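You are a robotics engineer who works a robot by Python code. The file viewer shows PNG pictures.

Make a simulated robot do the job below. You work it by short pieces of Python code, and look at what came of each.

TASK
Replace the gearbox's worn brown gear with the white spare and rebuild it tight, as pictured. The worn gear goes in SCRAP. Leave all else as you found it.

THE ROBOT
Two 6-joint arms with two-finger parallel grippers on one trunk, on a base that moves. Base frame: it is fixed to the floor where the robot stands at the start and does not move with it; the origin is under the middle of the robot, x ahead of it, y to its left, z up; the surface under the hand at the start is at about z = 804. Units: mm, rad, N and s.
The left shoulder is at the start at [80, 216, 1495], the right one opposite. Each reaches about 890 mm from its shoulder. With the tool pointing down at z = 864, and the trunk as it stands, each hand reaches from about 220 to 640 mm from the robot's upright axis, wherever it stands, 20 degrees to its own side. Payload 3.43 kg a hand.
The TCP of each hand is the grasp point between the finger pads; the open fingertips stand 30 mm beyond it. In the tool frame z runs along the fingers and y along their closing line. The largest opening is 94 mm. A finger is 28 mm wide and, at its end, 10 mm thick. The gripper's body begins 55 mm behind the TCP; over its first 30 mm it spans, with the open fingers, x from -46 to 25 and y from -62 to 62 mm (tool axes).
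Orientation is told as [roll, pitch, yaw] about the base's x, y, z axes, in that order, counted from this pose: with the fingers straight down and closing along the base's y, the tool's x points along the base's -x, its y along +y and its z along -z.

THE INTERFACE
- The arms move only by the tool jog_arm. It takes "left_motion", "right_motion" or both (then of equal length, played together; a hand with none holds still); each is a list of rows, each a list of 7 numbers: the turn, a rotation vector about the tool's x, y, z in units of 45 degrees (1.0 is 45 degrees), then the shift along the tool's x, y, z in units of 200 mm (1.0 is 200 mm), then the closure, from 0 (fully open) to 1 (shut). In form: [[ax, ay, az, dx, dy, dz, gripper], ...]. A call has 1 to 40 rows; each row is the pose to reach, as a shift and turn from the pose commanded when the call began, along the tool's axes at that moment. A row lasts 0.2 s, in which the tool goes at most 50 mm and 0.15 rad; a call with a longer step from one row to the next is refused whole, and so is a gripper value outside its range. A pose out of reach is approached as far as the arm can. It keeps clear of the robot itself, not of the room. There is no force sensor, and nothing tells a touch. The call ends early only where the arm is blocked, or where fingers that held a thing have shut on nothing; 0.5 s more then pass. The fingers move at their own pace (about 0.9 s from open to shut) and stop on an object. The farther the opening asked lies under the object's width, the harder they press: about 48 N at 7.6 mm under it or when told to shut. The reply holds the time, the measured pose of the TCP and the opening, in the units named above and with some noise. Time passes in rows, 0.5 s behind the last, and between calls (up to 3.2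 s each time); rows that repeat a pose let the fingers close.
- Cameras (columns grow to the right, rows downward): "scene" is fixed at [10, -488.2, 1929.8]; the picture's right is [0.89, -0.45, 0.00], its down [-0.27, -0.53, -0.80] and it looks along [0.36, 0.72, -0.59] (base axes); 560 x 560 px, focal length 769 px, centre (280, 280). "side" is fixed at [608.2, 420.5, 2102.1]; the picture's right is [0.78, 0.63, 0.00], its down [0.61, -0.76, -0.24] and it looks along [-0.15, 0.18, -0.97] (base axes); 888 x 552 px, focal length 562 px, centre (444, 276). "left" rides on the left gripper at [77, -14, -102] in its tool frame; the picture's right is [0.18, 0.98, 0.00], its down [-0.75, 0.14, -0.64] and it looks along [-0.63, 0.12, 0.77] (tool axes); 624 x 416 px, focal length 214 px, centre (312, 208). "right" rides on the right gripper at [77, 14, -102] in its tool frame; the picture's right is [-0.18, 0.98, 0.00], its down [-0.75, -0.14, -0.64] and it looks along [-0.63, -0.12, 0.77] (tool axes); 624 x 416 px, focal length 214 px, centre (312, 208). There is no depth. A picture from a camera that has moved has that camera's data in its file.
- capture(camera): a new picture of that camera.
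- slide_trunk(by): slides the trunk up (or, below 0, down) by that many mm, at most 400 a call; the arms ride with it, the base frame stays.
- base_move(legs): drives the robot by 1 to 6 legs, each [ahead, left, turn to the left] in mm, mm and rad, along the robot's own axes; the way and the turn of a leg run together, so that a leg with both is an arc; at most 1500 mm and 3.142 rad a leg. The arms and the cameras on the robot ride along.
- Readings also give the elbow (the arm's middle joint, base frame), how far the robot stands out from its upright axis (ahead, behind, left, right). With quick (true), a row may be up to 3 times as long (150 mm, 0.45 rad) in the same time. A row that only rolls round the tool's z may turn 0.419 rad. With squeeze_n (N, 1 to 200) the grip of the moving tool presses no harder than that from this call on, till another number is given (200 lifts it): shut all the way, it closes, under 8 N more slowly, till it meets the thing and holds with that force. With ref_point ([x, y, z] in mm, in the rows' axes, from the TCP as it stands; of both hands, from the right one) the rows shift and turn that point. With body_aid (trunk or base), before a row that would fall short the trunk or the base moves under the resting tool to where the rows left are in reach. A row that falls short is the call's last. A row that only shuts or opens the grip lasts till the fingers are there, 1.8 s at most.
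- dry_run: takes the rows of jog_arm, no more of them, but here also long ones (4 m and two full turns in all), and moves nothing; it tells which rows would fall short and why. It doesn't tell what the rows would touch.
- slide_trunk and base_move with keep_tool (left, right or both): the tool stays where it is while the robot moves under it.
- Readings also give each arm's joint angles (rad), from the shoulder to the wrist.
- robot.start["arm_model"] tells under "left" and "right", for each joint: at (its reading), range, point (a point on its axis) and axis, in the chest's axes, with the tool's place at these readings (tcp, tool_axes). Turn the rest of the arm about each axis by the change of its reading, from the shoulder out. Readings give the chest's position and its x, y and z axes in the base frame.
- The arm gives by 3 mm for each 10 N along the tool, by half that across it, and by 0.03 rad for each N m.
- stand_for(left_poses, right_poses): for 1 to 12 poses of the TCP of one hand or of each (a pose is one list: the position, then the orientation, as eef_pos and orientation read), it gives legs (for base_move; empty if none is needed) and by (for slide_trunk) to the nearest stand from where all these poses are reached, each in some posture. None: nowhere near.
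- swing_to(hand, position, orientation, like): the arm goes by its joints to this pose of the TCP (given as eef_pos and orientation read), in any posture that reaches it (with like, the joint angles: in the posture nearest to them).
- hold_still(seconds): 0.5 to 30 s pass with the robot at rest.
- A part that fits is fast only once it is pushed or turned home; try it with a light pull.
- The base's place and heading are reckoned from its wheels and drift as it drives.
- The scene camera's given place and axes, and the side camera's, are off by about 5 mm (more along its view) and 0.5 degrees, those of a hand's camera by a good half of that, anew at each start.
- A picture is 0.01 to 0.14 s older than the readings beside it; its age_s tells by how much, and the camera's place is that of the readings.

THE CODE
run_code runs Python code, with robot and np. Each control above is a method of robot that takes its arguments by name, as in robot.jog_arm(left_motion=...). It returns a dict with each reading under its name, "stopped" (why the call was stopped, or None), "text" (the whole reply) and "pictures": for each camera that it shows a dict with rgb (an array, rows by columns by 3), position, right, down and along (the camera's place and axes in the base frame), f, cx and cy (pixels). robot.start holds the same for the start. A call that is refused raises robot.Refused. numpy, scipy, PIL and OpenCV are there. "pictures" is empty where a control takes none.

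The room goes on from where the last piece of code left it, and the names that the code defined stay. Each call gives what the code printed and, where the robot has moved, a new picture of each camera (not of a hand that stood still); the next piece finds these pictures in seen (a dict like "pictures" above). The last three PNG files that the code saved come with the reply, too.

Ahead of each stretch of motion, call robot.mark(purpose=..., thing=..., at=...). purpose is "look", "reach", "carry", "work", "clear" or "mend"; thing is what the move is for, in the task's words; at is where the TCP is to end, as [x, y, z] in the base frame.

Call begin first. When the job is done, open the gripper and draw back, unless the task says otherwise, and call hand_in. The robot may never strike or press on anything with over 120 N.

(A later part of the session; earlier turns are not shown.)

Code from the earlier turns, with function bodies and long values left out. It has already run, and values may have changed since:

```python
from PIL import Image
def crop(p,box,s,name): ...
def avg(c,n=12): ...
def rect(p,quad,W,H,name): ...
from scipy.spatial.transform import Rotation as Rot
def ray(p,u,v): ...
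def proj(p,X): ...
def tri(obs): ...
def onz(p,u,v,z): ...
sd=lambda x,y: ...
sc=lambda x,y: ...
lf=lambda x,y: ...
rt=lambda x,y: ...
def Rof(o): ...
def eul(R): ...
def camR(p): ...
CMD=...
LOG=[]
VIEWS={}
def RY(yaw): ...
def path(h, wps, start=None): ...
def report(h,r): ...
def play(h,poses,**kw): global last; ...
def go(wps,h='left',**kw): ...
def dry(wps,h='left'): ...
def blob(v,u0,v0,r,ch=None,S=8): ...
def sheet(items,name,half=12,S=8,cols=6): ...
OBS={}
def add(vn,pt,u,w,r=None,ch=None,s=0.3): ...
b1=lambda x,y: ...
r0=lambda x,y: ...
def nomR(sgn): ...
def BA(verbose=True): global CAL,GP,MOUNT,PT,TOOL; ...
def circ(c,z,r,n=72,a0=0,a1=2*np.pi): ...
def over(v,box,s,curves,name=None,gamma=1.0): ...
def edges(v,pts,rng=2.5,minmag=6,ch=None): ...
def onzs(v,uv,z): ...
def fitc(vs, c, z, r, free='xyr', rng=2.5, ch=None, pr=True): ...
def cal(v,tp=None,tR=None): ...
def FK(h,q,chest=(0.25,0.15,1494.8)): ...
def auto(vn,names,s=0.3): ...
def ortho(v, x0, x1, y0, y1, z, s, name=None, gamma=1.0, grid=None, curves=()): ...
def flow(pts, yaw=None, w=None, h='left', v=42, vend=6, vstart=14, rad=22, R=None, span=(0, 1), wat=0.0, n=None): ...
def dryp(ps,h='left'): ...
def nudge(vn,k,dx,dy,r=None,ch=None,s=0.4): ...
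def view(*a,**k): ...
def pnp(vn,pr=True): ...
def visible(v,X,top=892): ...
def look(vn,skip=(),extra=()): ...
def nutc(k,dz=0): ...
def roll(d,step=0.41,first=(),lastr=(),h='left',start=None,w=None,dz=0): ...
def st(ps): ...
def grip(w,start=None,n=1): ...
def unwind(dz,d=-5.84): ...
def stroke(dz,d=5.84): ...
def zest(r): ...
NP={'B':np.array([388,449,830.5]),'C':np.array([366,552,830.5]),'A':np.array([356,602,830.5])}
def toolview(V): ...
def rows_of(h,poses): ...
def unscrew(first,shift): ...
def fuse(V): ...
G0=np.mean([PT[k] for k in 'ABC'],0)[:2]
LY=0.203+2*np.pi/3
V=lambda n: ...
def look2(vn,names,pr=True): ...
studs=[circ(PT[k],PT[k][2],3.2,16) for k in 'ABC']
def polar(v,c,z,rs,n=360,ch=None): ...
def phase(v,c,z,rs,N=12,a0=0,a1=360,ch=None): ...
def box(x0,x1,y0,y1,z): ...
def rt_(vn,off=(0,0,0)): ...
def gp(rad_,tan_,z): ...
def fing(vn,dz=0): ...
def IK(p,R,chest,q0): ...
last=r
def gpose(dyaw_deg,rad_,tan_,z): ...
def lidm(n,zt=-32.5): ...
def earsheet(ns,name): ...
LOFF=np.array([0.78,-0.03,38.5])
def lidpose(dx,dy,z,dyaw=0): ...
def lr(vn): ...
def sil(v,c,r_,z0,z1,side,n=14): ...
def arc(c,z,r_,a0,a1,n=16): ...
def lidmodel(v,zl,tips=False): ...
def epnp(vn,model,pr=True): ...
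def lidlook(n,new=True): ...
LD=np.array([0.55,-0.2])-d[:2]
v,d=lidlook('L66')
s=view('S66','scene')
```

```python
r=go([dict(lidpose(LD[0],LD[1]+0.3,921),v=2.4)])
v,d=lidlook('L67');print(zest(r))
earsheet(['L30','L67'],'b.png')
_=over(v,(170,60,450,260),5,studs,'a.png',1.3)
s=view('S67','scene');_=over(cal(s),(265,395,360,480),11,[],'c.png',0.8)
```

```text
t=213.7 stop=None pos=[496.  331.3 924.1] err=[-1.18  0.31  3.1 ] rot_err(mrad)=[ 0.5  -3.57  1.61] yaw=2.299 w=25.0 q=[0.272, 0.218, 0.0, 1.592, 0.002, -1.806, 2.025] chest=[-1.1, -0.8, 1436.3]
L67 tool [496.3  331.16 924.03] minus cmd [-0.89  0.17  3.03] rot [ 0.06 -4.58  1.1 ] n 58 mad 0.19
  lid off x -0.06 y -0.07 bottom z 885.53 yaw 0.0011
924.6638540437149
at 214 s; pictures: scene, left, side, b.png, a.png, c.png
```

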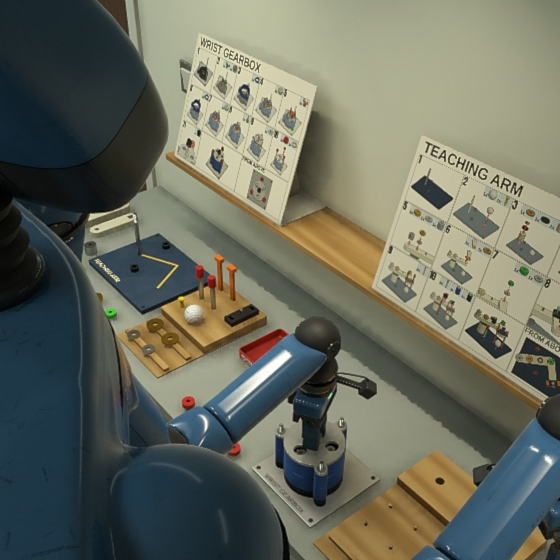

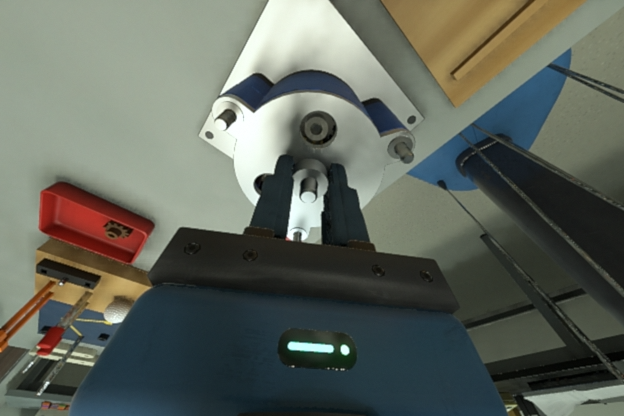

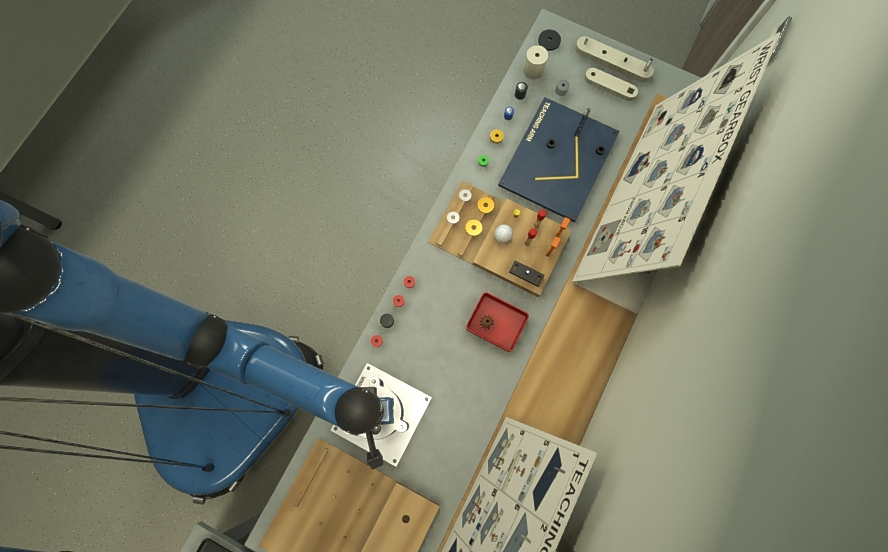

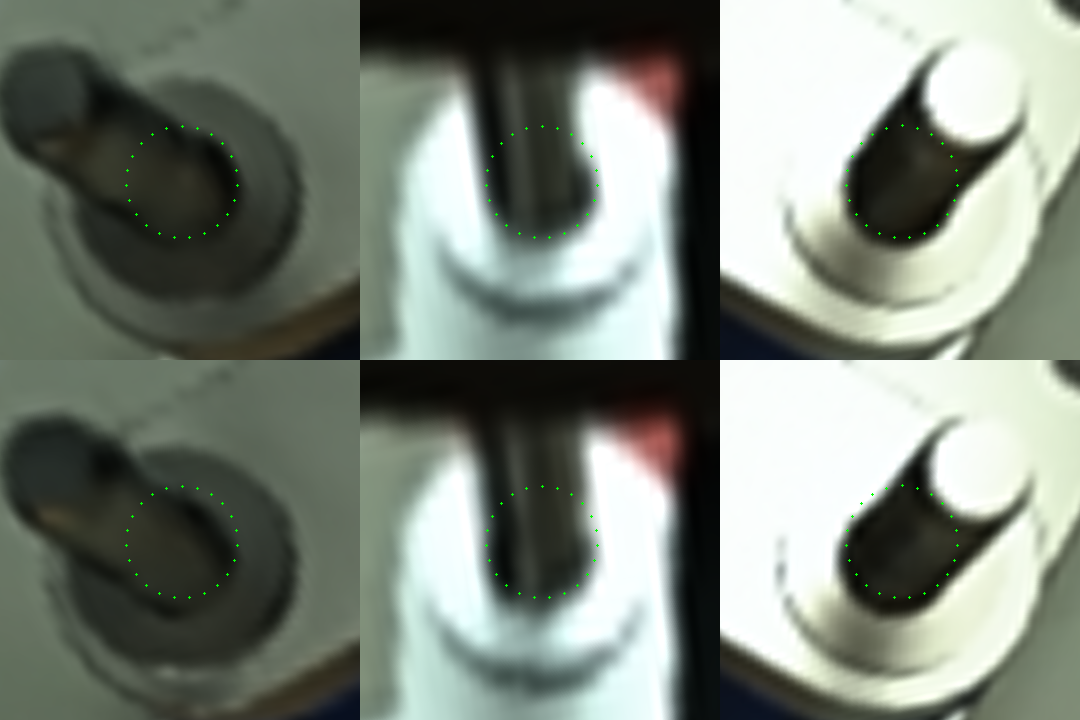

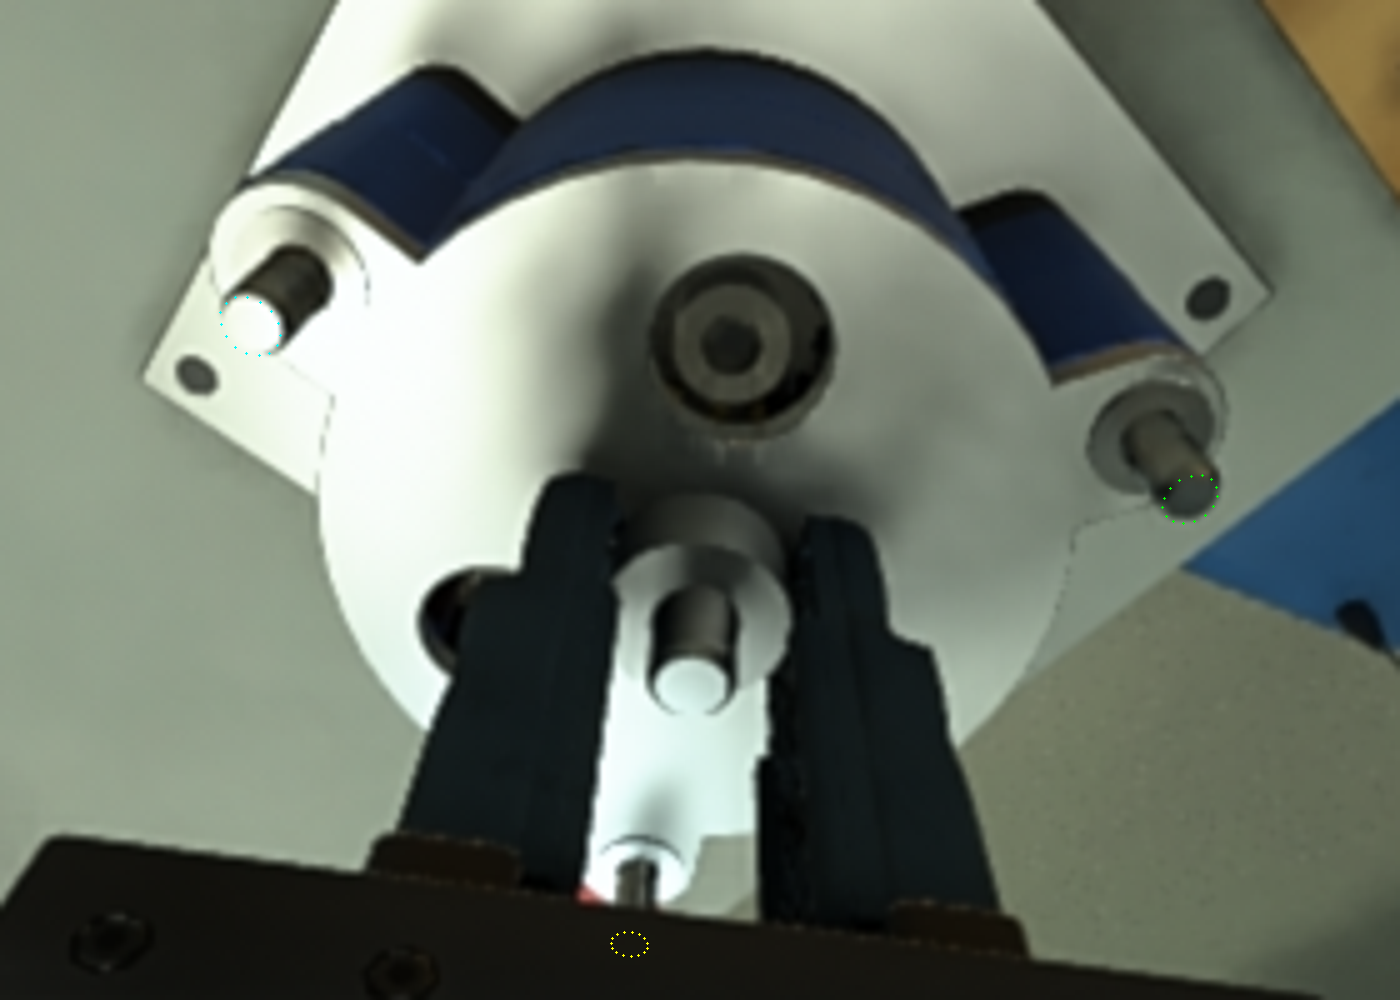

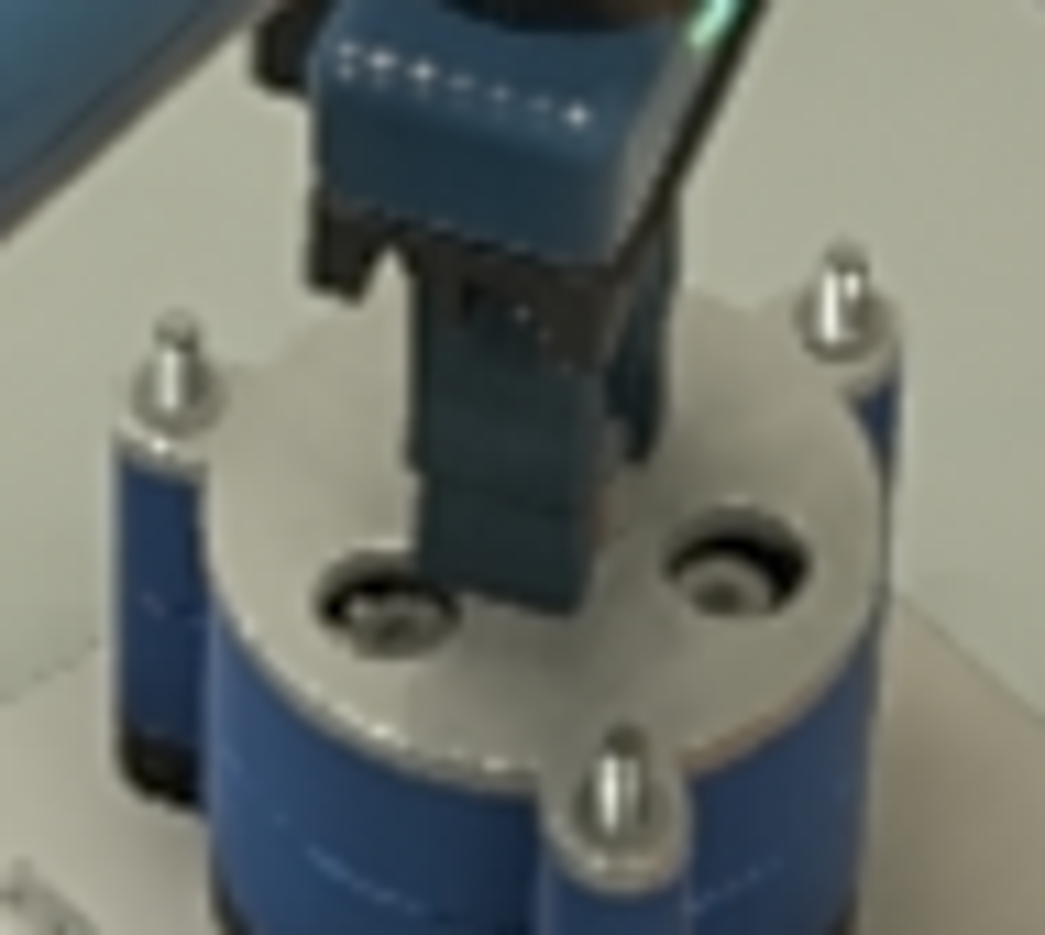

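```python
fb=fitc([(cal(VIEWS[n]) if n not in CAL else CAL[n],0,360) for n in ['L20','L24','L25','L33','L34','L35','L37','L59']],NP['B'],812.8,3.95,'xyz',3)
fc_=fitc([(CAL[n],0,360) for n in ['L24']],NP['C'],fb['z'],3.95,'xy',3)
fa=fitc([(CAL[n],0,360) for n in ['L27']],NP['A'],fb['z'],3.95,'xy',3)
NZ=fb['z'];NT={'B':fb,'C':fc_,'A':fa}
robot.mark(purpose='clear',thing='gearbox lid',at=[G0[0],G0[1],970])
c=CMD['left']['p']
r=go([dict(p=c+[0,0,3.5]),dict(w=38)])
q=np.array([fb['x'],fb['y'],831.7])
robot.mark(purpose='reach',thing='red nut',at=list(q))
ps=flow([[c[0],c[1],974],[q[0],q[1],960],q],yaw=3.33,span=(45,-100),rad=25,vend=4);dryp(ps)
r=play('left',ps)
v=look2('L68',['h2'])
def nutin(n):
    tp,tR=TOOL[n];f=fitc([(CAL[n],0,360)],tp,NZ,3.95,'xy',4,pr=False);o=tR.T@(np.array([f['x'],f['y'],NZ])-tp);print('  nut in tool',o);return o
nutin('L68')
_=over(v,(230,110,390,240),7,[],'a.png',0.7)
s=view('S68','scene');_=over(cal(s),(265,395,360,480),11,[],'c.png',0.8)
```

```text
{'x': 388.17, 'y': 448.99, 'z': 812.3, 'r': 3.95} n 720 mad px 0.15
{'x': 366.65, 'y': 552.82, 'z': 812.3, 'r': 3.95} n 90 mad px 0.10
{'x': 357.47, 'y': 602.86, 'z': 812.3, 'r': 3.95} n 90 mad px 0.10
t=214.6 stop=None pos=[495.7 331.1 923.9] err=[-1.48  0.11 -0.6 ] rot_err(mrad)=[-0.83 -2.08  1.61] yaw=2.299 w=38.2 q=[0.272, 0.216, 0.0, 1.593, 0.002, -1.81, 2.026] chest=[-0.7, -0.5, 1436.1]
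14 every row is in reach
t=217.8 stop=None pos=[386.7 449.3 831.7] err=[-1.47  0.31  0.  ] rot_err(mrad)=[ 1.59  2.34 -1.82] yaw=-2.955 w=38.2 q=[0.651, 0.087, 0.0, 1.468, -0.002, -1.555, 2.679] chest=[0.7, 0.8, 1435.1]
L68 tool [386.89 450.06 831.63] minus cmd [-1.28  1.07 -0.07] rot [ 1.67  1.34 -1.3 ] used ['h2'] bad []
  nut in tool [ 0.99  1.15 19.33]
at 218 s; pictures: scene, left, side, a.png, c.png
```

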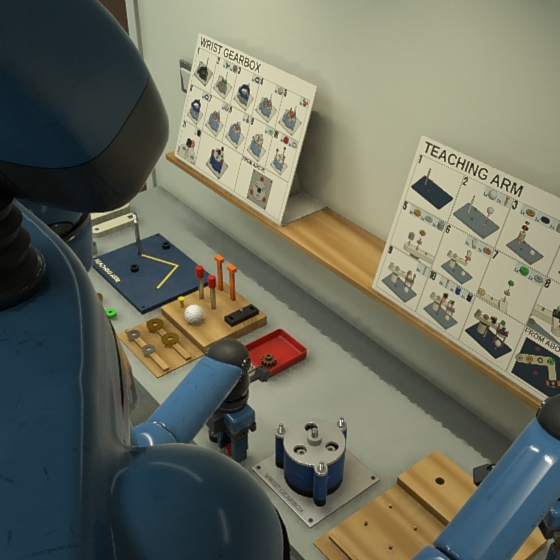

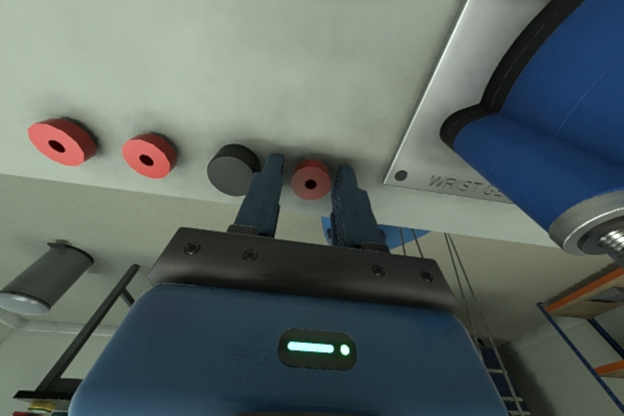

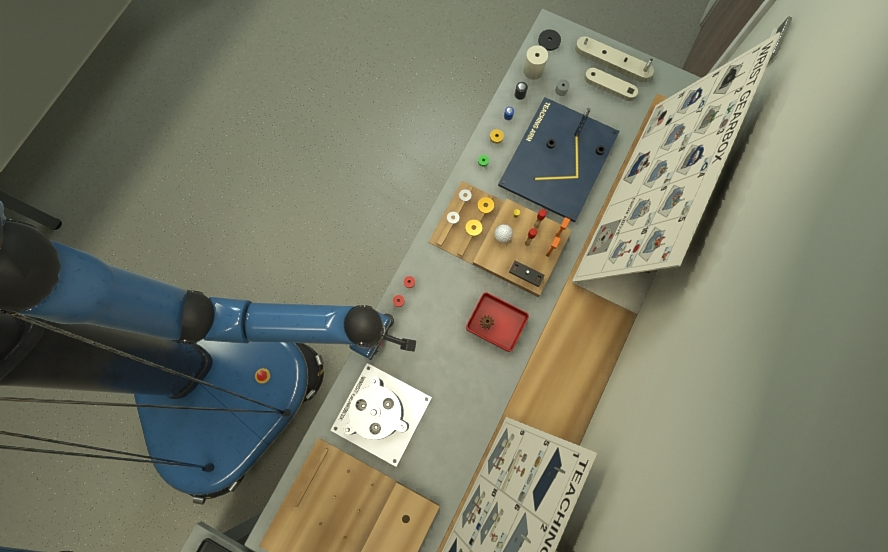

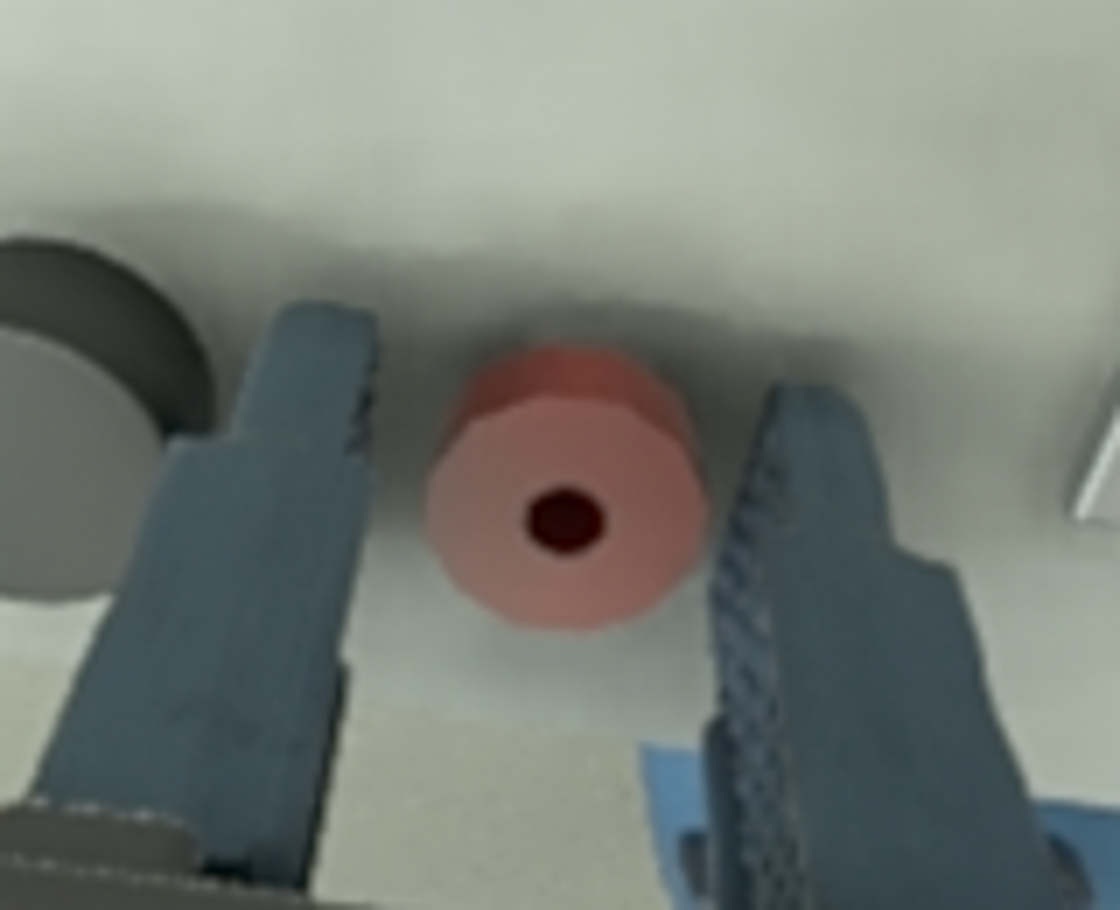

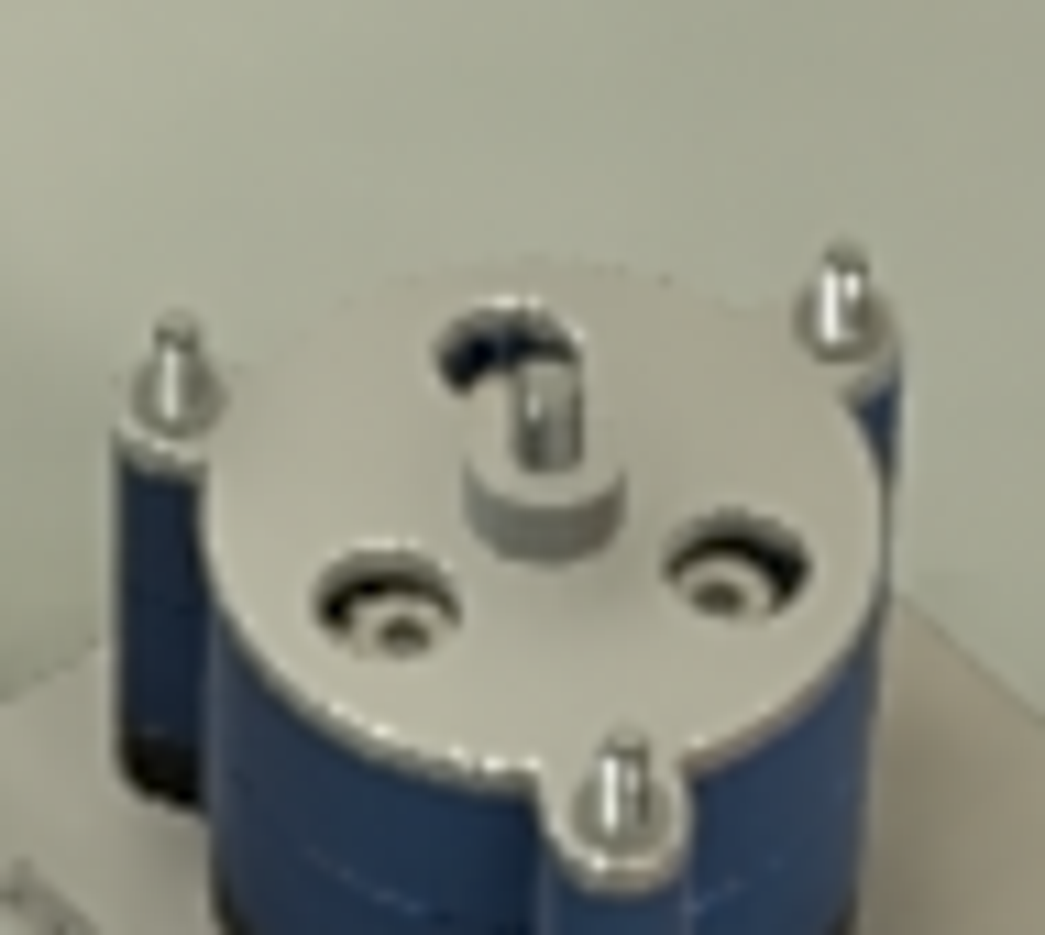

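```python
import inspect
look2('L69',['h2']);nutin('L69')
Image.fromarray(VIEWS['L69']['rgb']).resize((1248,832),Image.BICUBIC).save('a.png')
s=robot.capture(camera='scene')['pictures']['scene'];Image.fromarray(s['rgb']).resize((1120,1120),Image.BICUBIC).save('b.png')
print(TOOL['L69'])
```

```text
L69 tool [386.89 450.06 831.63] minus cmd [-1.28  1.07 -0.07] rot [ 1.67  1.34 -1.3 ] used ['h2'] bad []
  nut in tool [ 0.99  1.15 19.33]
(array([386.89, 450.06, 831.63]), array([[ 0.98,  0.19, -0.  ],
       [ 0.19, -0.98,  0.  ],
       [-0.  , -0.  , -1.  ]]))
at 218 s; pictures: a.png, b.png
```

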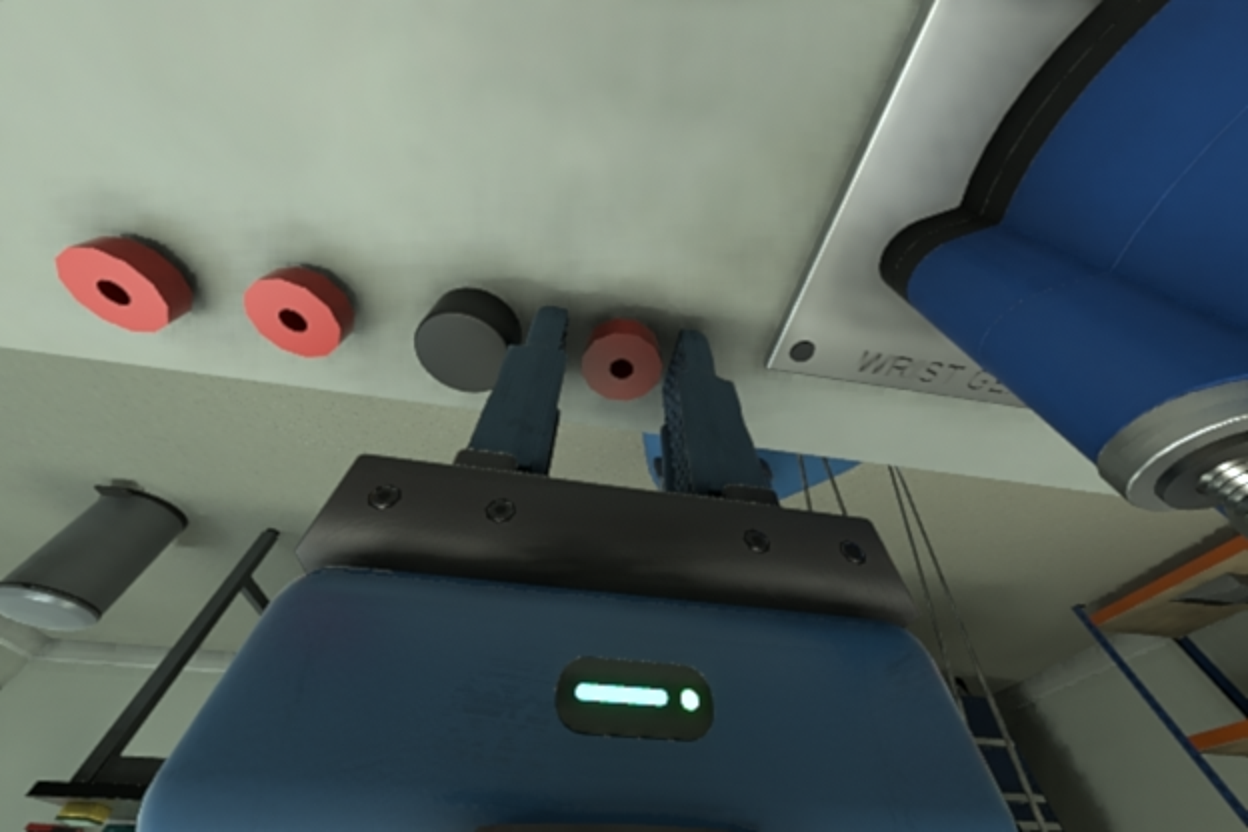

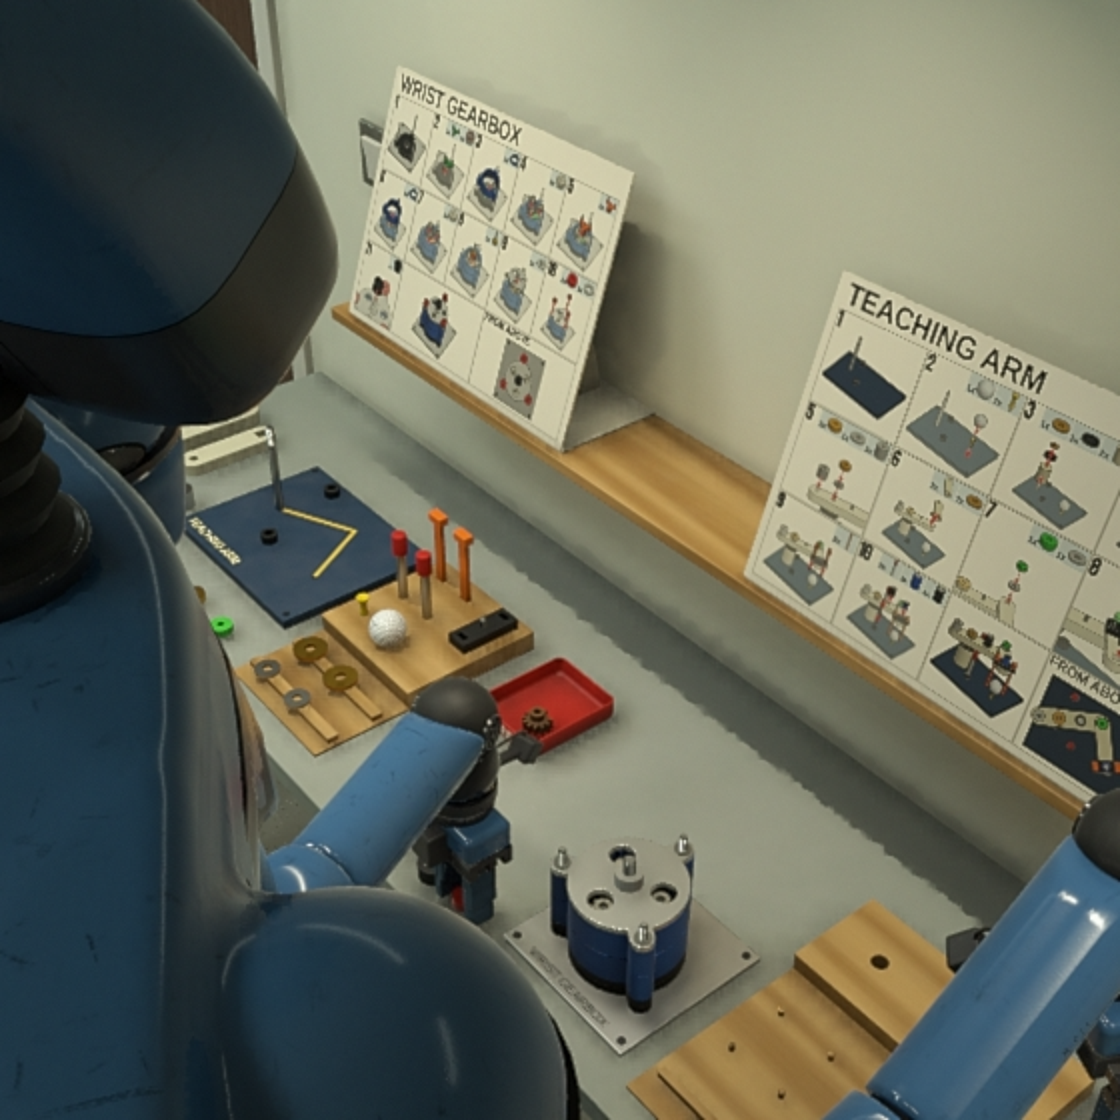

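```python
for i,(h,c,r) in enumerate(LOG):
    if h!='left': continue
    print(i,'t',r['time'],'cmd',c['p'],'yaw %.2f'%eul(c['R'])[2],'w',c['w'],'| err',np.array(r['left_eef_pos'])-c['p'],'rot',1000*Rot.from_matrix(Rof(r['left_orientation'])@c['R'].T).as_rotvec(),'w',r['left_gripper_width'],'q7 %.2f'%r['left_joint angles'][6],r['stopped'])
print(last['text'])
print(robot.start['arm_model']['left'])
```

```text
.39 -0.81] w 26.6 q7 2.47 None
34 t 103.3 cmd [366. 552. 831.] yaw -2.94 w 38 | err [0.5 0.8 0.7] rot [-2.74 -1.57 -0.82] w 38.0 q7 2.47 None
35 t 109.2 cmd [476.53 269.39 926.  ] yaw -0.12 w 38 | err [ 0.87 -0.89  0.4 ] rot [ 0.89  6.94 -4.  ] w 38.0 q7 -0.26 None
36 t 112.4 cmd [476.53 269.69 926.  ] yaw 3.07 w 0 | err [ 0.27 -0.29  1.6 ] rot [3.21 2.77 5.  ] w 26.4 q7 2.94 None
37 t 117.3 cmd [476.53 269.69 926.  ] yaw -2.78 w 0 | err [ 0.27 -0.59 -0.6 ] rot [ 1.94  6.1  -0.01] w 26.7 q7 -2.91 None
38 t 120.6 cmd [476.53 269.69 927.2 ] yaw 3.07 w 0 | err [-0.53 -0.29 -1.3 ] rot [ 2.3   3.83 -1.  ] w 26.7 q7 2.93 None
39 t 125.2 cmd [476.53 269.69 927.2 ] yaw -2.78 w 0 | err [ 0.47 -0.19 -1.4 ] rot [-0.36  0.93 -5.  ] w 26.6 q7 -2.91 None
40 t 128.6 cmd [476.53 269.69 928.4 ] yaw 3.07 w 0 | err [ 0.07 -1.19 -0.4 ] rot [1.07 0.92 2.  ] w 26.6 q7 2.93 None
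41 t 133.2 cmd [476.53 269.69 928.4 ] yaw -2.78 w 0 | err [-0.33 -1.19 -0.2 ] rot [-0.93 -0.36 -1.  ] w 26.6 q7 -2.91 None
42 t 136.7 cmd [476.53 269.69 929.6 ] yaw 3.07 w 0 | err [0.47 0.71 0.6 ] rot [-1.92  1.15 -1.  ] w 26.6 q7 2.93 None
43 t 141.2 cmd [476.53 269.69 929.6 ] yaw -2.78 w 0 | err [0.87 0.81 0.4 ] rot [-2.01  2.44 -1.  ] w 26.4 q7 -2.91 None
44 t 144.7 cmd [476.53 269.69 935.6 ] yaw 3.07 w 0 | err [-0.53 -0.29 -1.3 ] rot [ 2.69 -4.22  1.01] w 26.4 q7 2.93 None
45 t 148.1 cmd [356. 603. 830.] yaw 3.07 w 0 | err [ 1.4 -0.7 -0.9] rot [ 1.31  3.91 -2.  ] w 26.4 q7 2.12 None
46 t 148.8 cmd [356. 603. 830.] yaw 3.07 w 38 | err [ 1.4 -0.4 -1.1] rot [-0.84  2.07 -2.  ] w 38.2 q7 2.11 None
47 t 151.8 cmd [497.   330.51 962.  ] yaw 2.30 w 42 | err [-0.1  -0.11  0.2 ] rot [ 0.17  2.82 -0.39] w 42.6 q7 2.03 None
48 t 152.8 cmd [496.7  330.61 923.3 ] yaw 2.30 w 42 | err [0.8  1.69 1.1 ] rot [-1.33  1.5  -0.4 ] w 42.6 q7 2.02 None
49 t 153.5 cmd [496.7  330.61 923.3 ] yaw 2.30 w 0 | err [-0.    0.19  0.4 ] rot [-1.33  1.5  -0.4 ] w 25.1 q7 2.03 None
50 t 154.6 cmd [496.7  330.61 935.3 ] yaw 2.30 w 0 | err [0.1  0.59 0.1 ] rot [-1.33  1.5  -0.4 ] w 25.1 q7 2.03 None
51 t 156.3 cmd [496.7  330.61 968.3 ] yaw 2.30 w 0 | err [-0.7   0.19 -1.2 ] rot [-1.33  1.5  -0.4 ] w 25.1 q7 2.03 None
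52 t 159.6 cmd [468. 514. 837.] yaw 2.30 w 0 | err [-0.4  0.3 -0.6] rot [ 0.   0.  -0.4] w 25.1 q7 1.64 None
53 t 160.5 cmd [468.  514.  836.2] yaw 2.30 w 38 | err [-0.6 -0.2 -0.2] rot [-1.33  1.5  -0.4 ] w 38.2 q7 1.64 None
54 t 163.3 cmd [504.21 351.29 958.  ] yaw 1.24 w 23 | err [-0.81 -1.29  0.1 ] rot [ 3.16 -0.04 -1.73] w 23.5 q7 0.93 None
55 t 164.7 cmd [503.68 350.35 920.  ] yaw 1.24 w 20 | err [ 0.12 -0.95 -0.4 ] rot [ 3.16 -0.04 -1.73] w 20.4 q7 0.93 None
56 t 166.2 cmd [504.43 352.52 903.3 ] yaw 1.24 w 20 | err [0.27 0.38 0.9 ] rot [ 2.5  -1.93 -1.74] w 20.2 q7 0.93 None
57 t 167.3 cmd [504.81 352.39 903.3 ] yaw 1.24 w 0 | err [0.29 0.61 0.9 ] rot [-0.94  0.33 -1.73] w 14.9 q7 0.92 None
58 t 168.6 cmd [504.81 352.39 918.  ] yaw 1.24 w 0 | err [ 0.69  0.11 -2.1 ] rot [ 0.66  1.89 -1.73] w 14.9 q7 0.93 None
59 t 171.0 cmd [506.16 356.89 972.  ] yaw 1.24 w 0 | err [-1.06 -0.29 -0.1 ] rot [ 0.    0.   -1.73] w 14.9 q7 0.92 None
60 t 173.6 cmd [547.58 627.7  907.28] yaw 1.28 w 0 | err [-1.58  0.9  -1.18] rot [ 1.82 -0.78 -4.2 ] w 14.9 q7 0.51 None
61 t 175.6 cmd [547.58 627.7  848.28] yaw 1.28 w 28 | err [ 0.12  0.1  -0.18] rot [ 1.82 -0.78 -4.2 ] w 28.0 q7 0.51 None
62 t 179.6 cmd [484.85 147.09 866.  ] yaw 1.00 w 24 | err [-2.25 -0.09 -1.4 ] rot [ 1.08  1.69 -2.61] w 23.8 q7 1.18 None
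63 t 180.7 cmd [524.03 159.25 870.  ] yaw 0.96 w 24 | err [-0.83 -0.85 -0.8 ] rot [-4.74 -1.58  0.54] w 23.8 q7 1.09 None
64 t 181.5 cmd [535.92 162.77 858.  ] yaw 0.97 w 24 | err [-0.92  0.83 -1.1 ] rot [-3.61  0.03 -1.93] w 23.8 q7 1.09 None
65 t 182.7 cmd [536.39 162.57 846.7 ] yaw 0.97 w 24 | err [ 0.21  0.83 -0.6 ] rot [-3.61  0.03 -1.93] w 23.8 q7 1.09 None
66 t 184.2 cmd [536.39 162.57 846.7 ] yaw 0.97 w 0 | err [-0.29 -0.77 -0.1 ] rot [-3.61  0.03 -1.93] w 14.7 q7 1.09 None
67 t 187.1 cmd [504.32 350.97 966.  ] yaw 1.24 w 0 | err [-1.12 -0.17 -1.9 ] rot [ 3.78 -1.32 -2.73] w 14.7 q7 0.93 None
68 t 188.1 cmd [504.25 350.47 933.5 ] yaw 1.24 w 0 | err [-1.65  0.43 -0.7 ] rot [ 1.89 -0.66 -2.73] w 14.7 q7 0.93 None
69 t 189.0 cmd [505.35 350.3  931.  ] yaw 1.24 w 0 | err [-0.55 -0.6  -0.8 ] rot [ 3.78 -1.32 -2.73] w 14.7 q7 0.93 None
70 t 190.3 cmd [505.12 350.38 925.  ] yaw 1.24 w 0 | err [-1.52  0.22 -1.1 ] rot [ 3.78 -1.32 -2.73] w 14.7 q7 0.93 None
71 t 191.3 cmd [505.12 350.38 919.  ] yaw 1.24 w 0 | err [-1.72 -0.18 -1.3 ] rot [ 3.45 -2.26 -2.74] w 14.7 q7 0.93 None
72 t 192.7 cmd [505.21 350.66 911.5 ] yaw 1.24 w 0 | err [-0.21  0.84  4.5 ] rot [ 0.57 -4.44 -1.74] w 14.7 q7 0.93 None
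73 t 194.0 cmd [504.93 350.98 913.5 ] yaw 1.19 w 0 | err [0.07 0.82 2.5 ] rot [-2.79  1.1   3.9 ] w 14.7 q7 0.89 None
74 t 195.1 cmd [504.72 350.83 917.3 ] yaw 1.23 w 20 | err [-1.52  0.37  0.3 ] rot [ 2.75 -4.17 -2.01] w 20.3 q7 0.92 None
75 t 196.5 cmd [505.11 351.12 901.8 ] yaw 1.24 w 20 | err [-1.41  0.08  3.1 ] rot [ 2.17 -2.88 -2.74] w 20.3 q7 0.93 None
76 t 197.7 cmd [504.67 351.06 960.  ] yaw 1.24 w 20 | err [-0.97 -0.66  0.2 ] rot [ 2.17 -2.88 -2.74] w 20.3 q7 0.93 None
77 t 200.5 cmd [468.  514.  836.8] yaw 2.30 w 38 | err [-0.4 -0.6 -0.6] rot [-1.17  4.32  2.61] w 37.8 q7 1.64 None
78 t 201.3 cmd [468.75 513.46 836.8 ] yaw 2.30 w 0 | err [-0.65  0.04 -0.5 ] rot [-0.5   3.57  2.61] w 25.0 q7 1.64 None
79 t 203.1 cmd [468.75 513.46 906.8 ] yaw 2.30 w 0 | err [ 0.25  1.04 -0.8 ] rot [-1.17  4.32  2.61] w 25.0 q7 1.64 None
80 t 207.5 cmd [496.46 331.07 964.  ] yaw 2.30 w 0 | err [-0.96 -0.07 -1.1 ] rot [-1.17  4.32  2.61] w 25.0 q7 2.03 None
81 t 209.1 cmd [497.41 331.19 951.5 ] yaw 2.30 w 0 | err [-0.81  1.31 -0.3 ] rot [-2.5   5.81  2.61] w 25.0 q7 2.03 None
82 t 210.2 cmd [497.41 331.19 945.  ] yaw 2.30 w 0 | err [-1.01  0.01  0.1 ] rot [-1.16  4.32  0.61] w 25.0 q7 2.03 None
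83 t 211.2 cmd [498.38 332.05 940.3 ] yaw 2.30 w 0 | err [-2.18 -0.45 -0.6 ] rot [-2.49  5.81  0.61] w 25.0 q7 2.02 None
84 t 212.4 cmd [497.63 331.39 935.  ] yaw 2.30 w 0 | err [-0.53 -0.29 -1.1 ] rot [-1.17  4.32  2.61] w 25.0 q7 2.03 None
85 t 213.7 cmd [497.18 330.99 921.  ] yaw 2.30 w 0 | err [-1.18  0.31  3.1 ] rot [ 0.5  -3.57  1.61] w 25.0 q7 2.02 None
86 t 214.6 cmd [497.18 330.99 924.5 ] yaw 2.30 w 38 | err [-1.48  0.11 -0.6 ] rot [-0.83 -2.08  1.61] w 38.2 q7 2.03 None
87 t 217.8 cmd [388.17 448.99 831.7 ] yaw -2.95 w 38 | err [-1.47  0.31  0.  ] rot [ 1.59  2.34 -1.82] w 38.2 q7 2.68 None
time: 217.8
left_eef_pos: [386.7, 449.3, 831.7]
left_orientation: [-0.002, -0.002, -2.955]
left_gripper_width: 38.2
left_joint angles: [0.651, 0.087, 0.0, 1.468, -0.002, -1.555, 2.679]
left_elbow: [134.1, 253.2, 1080.1]
right_eef_pos: [607.1, -71.2, 1055.3]
right_orientation: [0.004, -0.002, -0.268]
right_gripper_width: 94.0
right_joint angles: [-0.265, 0.621, 0.0, 1.381, 0.002, -1.997, 0.534]
right_elbow: [312.3, -150.7, 1162.4]
left joints allow a turn about the tool's z of: [5.585, -0.175]
trunk travel left (down, up): [-768.0, 72.0]
robot x, y, heading: [0.1, -1.9, -0.004]
stands out: [655.0, 332.0, 503.0, 304.0]
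chest position: [0.7, 0.8, 1435.1]
chest axes: [[1.0, 0.0, -0.0003], [0.0, 1.0, -0.0002], [0.0003, 0.0002, 1.0]]
{'at': [0.66183, 0.12828, 0.0, 1.85825, 0.0, -1.98653, -0.66165], 'range': [[-1.8675, 1.8675], [-1.15192, 2.16421], [0.0, 0.0], [0.03491, 2.56563], [-2.86234, 2.86234], [-2.00713, 2.00713], [-3.00197, 3.00197]], 'point': [[79.6, 215.4, 102.1], [79.7, 215.5, 0.3], [90.7, 224.0, -107.6], [145.3, 266.6, -354.5], [230.4, 332.9, -347.2], [386.2, 454.2, -260.0], [386.3, 454.3, -330.0]], 'axis': [[-0.0002, -0.0001, 1.0], [0.6145, -0.7889, 0.0], [0.0, 0.0, 0.0], [0.6145, -0.7889, 0.0], [-0.7216, -0.5621, -0.4041], [0.6145, -0.7889, 0.0001], [-0.0002, -0.0001, 1.0]], 'slides': [False, False, False, False, False, False, False], 'tcp': [386.3, 454.3, -465.0], 'tool_axes': [[-1.0, -0.0001, -0.0002], [-0.0001, 1.0, 0.0001], [0.0002, 0.0001, -1.0]]}
at 218 s; pictures: none, as the robot has not moved
```

```python
for i,(h,c,r) in enumerate(LOG[:35]):
    if h!='left': continue
    print(i,'t',r['time'],'cmd',c['p'],'yaw %.2f'%eul(c['R'])[2],'w',c['w'],'| err',np.array(r['left_eef_pos'])-c['p'],'rot',1000*Rot.from_matrix(Rof(r['left_orientation'])@c['R'].T).as_rotvec(),'w',r['left_gripper_width'],'q7 %.2f'%r['left_joint angles'][6],r['stopped'])
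print([ (k,np.round(v['cmd']['p'],1).tolist(),round(eul(v['cmd']['R'])[2],2),v['cmd']['w']) for k,v in VIEWS.items() if k.startswith('L') and 'cmd' in v][:36])
```

```text
0 t 1.6 cmd [497. 328. 975.] yaw 0.20 w 50 | err [-1.6 -1.2  0.7] rot [ 0.2  -0.98  4.  ] w 49.8 q7 -0.06 None
1 t 2.5 cmd [499.  332.7 941. ] yaw 0.20 w 50 | err [0.5 0.  0.2] rot [-1.76 -1.38  3.  ] w 49.8 q7 -0.07 None
2 t 4.3 cmd [498.3 332.3 941. ] yaw 0.20 w 0 | err [1.5 0.1 0.5] rot [-2.34 -3.54 -0.  ] w 30.8 q7 -0.07 None
3 t 5.3 cmd [498.3 332.3 953. ] yaw 0.20 w 0 | err [-0.2  0.  -0.2] rot [-0.78 -1.18  2.  ] w 30.8 q7 -0.07 None
4 t 6.0 cmd [498.3 332.3 975. ] yaw 0.20 w 0 | err [ 0.5  0.1 -0.1] rot [-0.78 -1.18  2.  ] w 30.8 q7 -0.07 None
5 t 8.6 cmd [378. 500. 831.] yaw 0.20 w 0 | err [ 0.5  0.4 -1. ] rot [-0.78 -1.18  2.  ] w 30.8 q7 -0.56 None
6 t 9.6 cmd [378. 500. 830.] yaw 0.20 w 44 | err [ 1.   1.1 -1. ] rot [-0.2   0.98  3.  ] w 43.9 q7 -0.56 None
7 t 14.5 cmd [455.58 379.04 950.  ] yaw -2.50 w 44 | err [-1.58 -0.44 -0.1 ] rot [ 0.78 -4.4  -3.  ] w 43.9 q7 -2.92 None
8 t 15.4 cmd [453.41 378.35 926.5 ] yaw -2.50 w 40 | err [-0.01  1.55  0.5 ] rot [ 0.39 -2.2  -3.  ] w 39.8 q7 -2.92 None
9 t 16.3 cmd [454.31 378.35 925.7 ] yaw -2.50 w 0 | err [ 0.09 -0.35  1.2 ] rot [ 0.39 -2.2  -3.  ] w 26.5 q7 -2.91 None
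10 t 18.4 cmd [454.31 378.35 925.7 ] yaw 0.20 w 0 | err [1.49 0.55 2.2 ] rot [ 0.98  0.2  -0.  ] w 26.5 q7 -0.21 None
11 t 20.7 cmd [454.31 378.35 930.  ] yaw -2.94 w 0 | err [-1.11  0.65 -1.8 ] rot [-3.34  1.36  6.19] w 26.5 q7 2.94 None
12 t 25.4 cmd [454.31 378.35 926.5 ] yaw -2.50 w 0 | err [-0.71  0.65 -1.2 ] rot [-2.    1.01 -5.  ] w 26.1 q7 -2.92 None
13 t 28.8 cmd [454.31 378.35 932.  ] yaw -2.94 w 0 | err [ 0.39  1.15 -4.5 ] rot [-1.76 -1.38  1.18] w 26.0 q7 2.93 None
14 t 33.6 cmd [454.31 378.35 928.  ] yaw -2.50 w 0 | err [ 0.49 -1.05 -0.4 ] rot [-4. -3.  5.] w 26.0 q7 -2.91 None
15 t 37.0 cmd [454.31 378.35 933.5 ] yaw -2.94 w 0 | err [ 0.79  0.25 -3.8 ] rot [-5.7   2.93  3.2 ] w 25.9 q7 2.93 None
16 t 41.8 cmd [454.31 378.35 929.2 ] yaw -2.50 w 0 | err [ 1.49 -0.25  0.2 ] rot [-1.99  6.   -0.01] w 26.2 q7 -2.91 None
17 t 45.2 cmd [454.31 378.35 934.7 ] yaw -2.94 w 0 | err [ 1.39  0.45 -4.5 ] rot [-4.52  2.15  2.19] w 26.1 q7 2.93 None
18 t 50.0 cmd [454.31 378.35 930.4 ] yaw -2.50 w 0 | err [ 0.89 -0.45 -1.2 ] rot [-0.78  4.4  -4.  ] w 26.2 q7 -2.91 None
19 t 53.5 cmd [454.31 378.35 935.9 ] yaw -2.94 w 0 | err [1.59 0.25 0.9 ] rot [0.98 0.2  1.19] w 26.1 q7 2.93 None
20 t 54.7 cmd [453.6 378.3 966. ] yaw -2.94 w 0 | err [-0.5  0.4  0.6] rot [ 2.94  0.59 -0.81] w 26.1 q7 2.93 None
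21 t 56.8 cmd [388.  449.  830.5] yaw -2.94 w 0 | err [ 1.  -0.4 -1.3] rot [ 0.98  0.2  -0.81] w 26.1 q7 2.69 None
22 t 57.5 cmd [388.  449.  830.5] yaw -2.94 w 38 | err [ 0.5 -0.1 -0.2] rot [ 0.98  0.2  -0.81] w 38.2 q7 2.69 None
23 t 63.4 cmd [558.99 343.44 926.  ] yaw 0.00 w 38 | err [ 0.01  0.96 -1.  ] rot [-2.    1.99  5.  ] w 38.2 q7 -0.26 None
24 t 66.6 cmd [558.59 342.54 926.  ] yaw -3.09 w 0 | err [ 2.11  0.76 -0.5 ] rot [ 1.25 -4.94  3.19] w 26.1 q7 2.93 None
25 t 71.1 cmd [558.59 342.54 926.  ] yaw -2.65 w 0 | err [-0.39  0.86 -0.9 ] rot [-2.3   2.17  1.  ] w 26.1 q7 -2.91 None
26 t 74.5 cmd [558.59 342.54 927.2 ] yaw -3.09 w 0 | err [-0.59  0.46  0.1 ] rot [-0.14  3.   -0.81] w 25.7 q7 2.93 None
27 t 79.3 cmd [558.59 342.54 927.2 ] yaw -2.65 w 0 | err [0.41 1.36 0.3 ] rot [-2.77  3.05  0.  ] w 26.3 q7 -2.91 None
28 t 82.8 cmd [558.59 342.54 928.4 ] yaw -3.09 w 0 | err [-0.29 -0.54 -0.5 ] rot [2.   0.1  1.19] w 26.3 q7 2.93 None
29 t 87.5 cmd [558.59 342.54 928.4 ] yaw -2.65 w 0 | err [ 0.51 -0.64 -0.7 ] rot [2.64 1.42 1.  ] w 26.6 q7 -2.91 None
30 t 90.9 cmd [558.59 342.54 929.6 ] yaw -3.09 w 0 | err [-0.49  0.36 -0.5 ] rot [ 4.04 -0.81 -2.81] w 26.6 q7 2.93 None
31 t 95.7 cmd [558.59 342.54 929.6 ] yaw -2.65 w 0 | err [-0.09  0.26 -0.2 ] rot [-3.65  2.58  2.  ] w 26.6 q7 -2.91 None
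32 t 99.2 cmd [558.59 342.54 935.6 ] yaw -3.09 w 0 | err [ 0.31  0.16 -1.3 ] rot [4.9  2.24 1.18] w 26.6 q7 2.93 None
33 t 102.3 cmd [366. 552. 831.] yaw -2.94 w 0 | err [1.  0.9 0.3] rot [-3.14  0.39 -0.81] w 26.6 q7 2.47 None
34 t 103.3 cmd [366. 552. 831.] yaw -2.94 w 38 | err [0.5 0.8 0.7] rot [-2.74 -1.57 -0.82] w 38.0 q7 2.47 None
[('L1', [497.0, 328.0, 975.0], np.float64(0.2), 50), ('L2', [499.0, 332.7, 941.0], np.float64(0.2), 50), ('L3', [498.3, 332.3, 941.0], np.float64(0.2), 0), ('L4', [498.3, 332.3, 953.0], np.float64(0.2), 0), ('L5', [498.3, 332.3, 975.0], np.float64(0.2), 0), ('L6', [378.0, 500.0, 831.0], np.float64(0.2), 0), ('L7', [378.0, 500.0, 830.0], np.float64(0.2), 44), ('L8', [455.6, 379.0, 950.0], np.float64(-2.5), 44), ('L9', [453.4, 378.4, 926.5], np.float64(-2.5), 40), ('L9b', [453.4, 378.4, 926.5], np.float64(-2.5), 40), ('L10', [454.3, 378.4, 925.7], np.float64(-2.5), 0), ('L11', [454.3, 378.4, 925.7], np.float64(0.2), 0), ('L12', [454.3, 378.4, 930.0], np.float64(-2.94), 0), ('L13', [454.3, 378.4, 926.5], np.float64(-2.5), 0), ('L14', [454.3, 378.4, 932.0], np.float64(-2.94), 0), ('L15', [454.3, 378.4, 928.0], np.float64(-2.5), 0), ('L16', [454.3, 378.4, 933.5], np.float64(-2.94), 0), ('L17', [454.3, 378.4, 935.9], np.float64(-2.94), 0), ('L18', [453.6, 378.3, 966.0], np.float64(-2.94), 0), ('L19', [388.0, 449.0, 830.5], np.float64(-2.94), 0), ('L20', [388.0, 449.0, 830.5], np.float64(-2.94), 38), ('L21', [559.0, 343.4, 926.0], np.float64(0.0), 38), ('L22', [558.6, 342.5, 935.6], np.float64(-3.09), 0), ('L23', [366.0, 552.0, 831.0], np.float64(-2.94), 0), ('L24', [366.0, 552.0, 831.0], np.float64(-2.94), 38), ('L25', [476.5, 269.4, 926.0], np.float64(-0.12), 38), ('L26', [476.5, 269.7, 935.6], np.float64(3.07), 0), ('L27', [356.0, 603.0, 830.0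], np.float64(3.07), 38), ('L28', [497.0, 330.5, 962.0], np.float64(2.3), 42), ('L29', [496.7, 330.6, 923.3], np.float64(2.3), 42), ('L30', [496.7, 330.6, 923.3], np.float64(2.3), 0), ('L31', [496.7, 330.6, 935.3], np.float64(2.3), 0), ('L32', [496.7, 330.6, 968.3], np.float64(2.3), 0), ('L33', [468.0, 514.0, 837.0], np.float64(2.3), 0), ('L34', [468.0, 514.0, 836.2], np.float64(2.3), 38), ('L35', [504.2, 351.3, 958.0], np.float64(1.24), 23)]
at 218 s; pictures: none, as the robot has not moved
```

```python
c=CMD['left'];p=c['p']+c['R']@np.array([1.1,1.0,0])
robot.mark(purpose='reach',thing='red nut',at=p.tolist())
R=RY(3.34)
play('left',[(p,R,38),(p,R,0)])
look2('L70',['h2']);o=nutin('L70')
tp,tR=TOOL['L70'];cN=tp+tR@o
over(CAL['L70'],(250,130,380,240),8,[circ(cN,NZ,3.95),circ(cN,NZ,13.5)],'a.png',0.8);
```

```text
t=218.7 stop=None pos=[388.5 449.6 830.7] err=[-0.93  1.38 -1.  ] rot_err(mrad)=[ 1.76  1.37 -1.82] yaw=-2.945 w=26.1 q=[0.648, 0.089, 0.0, 1.466, -0.002, -1.555, 2.69] chest=[0.6, 0.7, 1435.1]
L70 tool [388.37 449.38 830.75] minus cmd [-1.07  1.17 -0.95] rot [ 1.15  1.88 -2.62] used ['h2'] bad []
  nut in tool [-0.14  0.   18.45]
at 219 s; pictures: scene, left, side, a.png
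```

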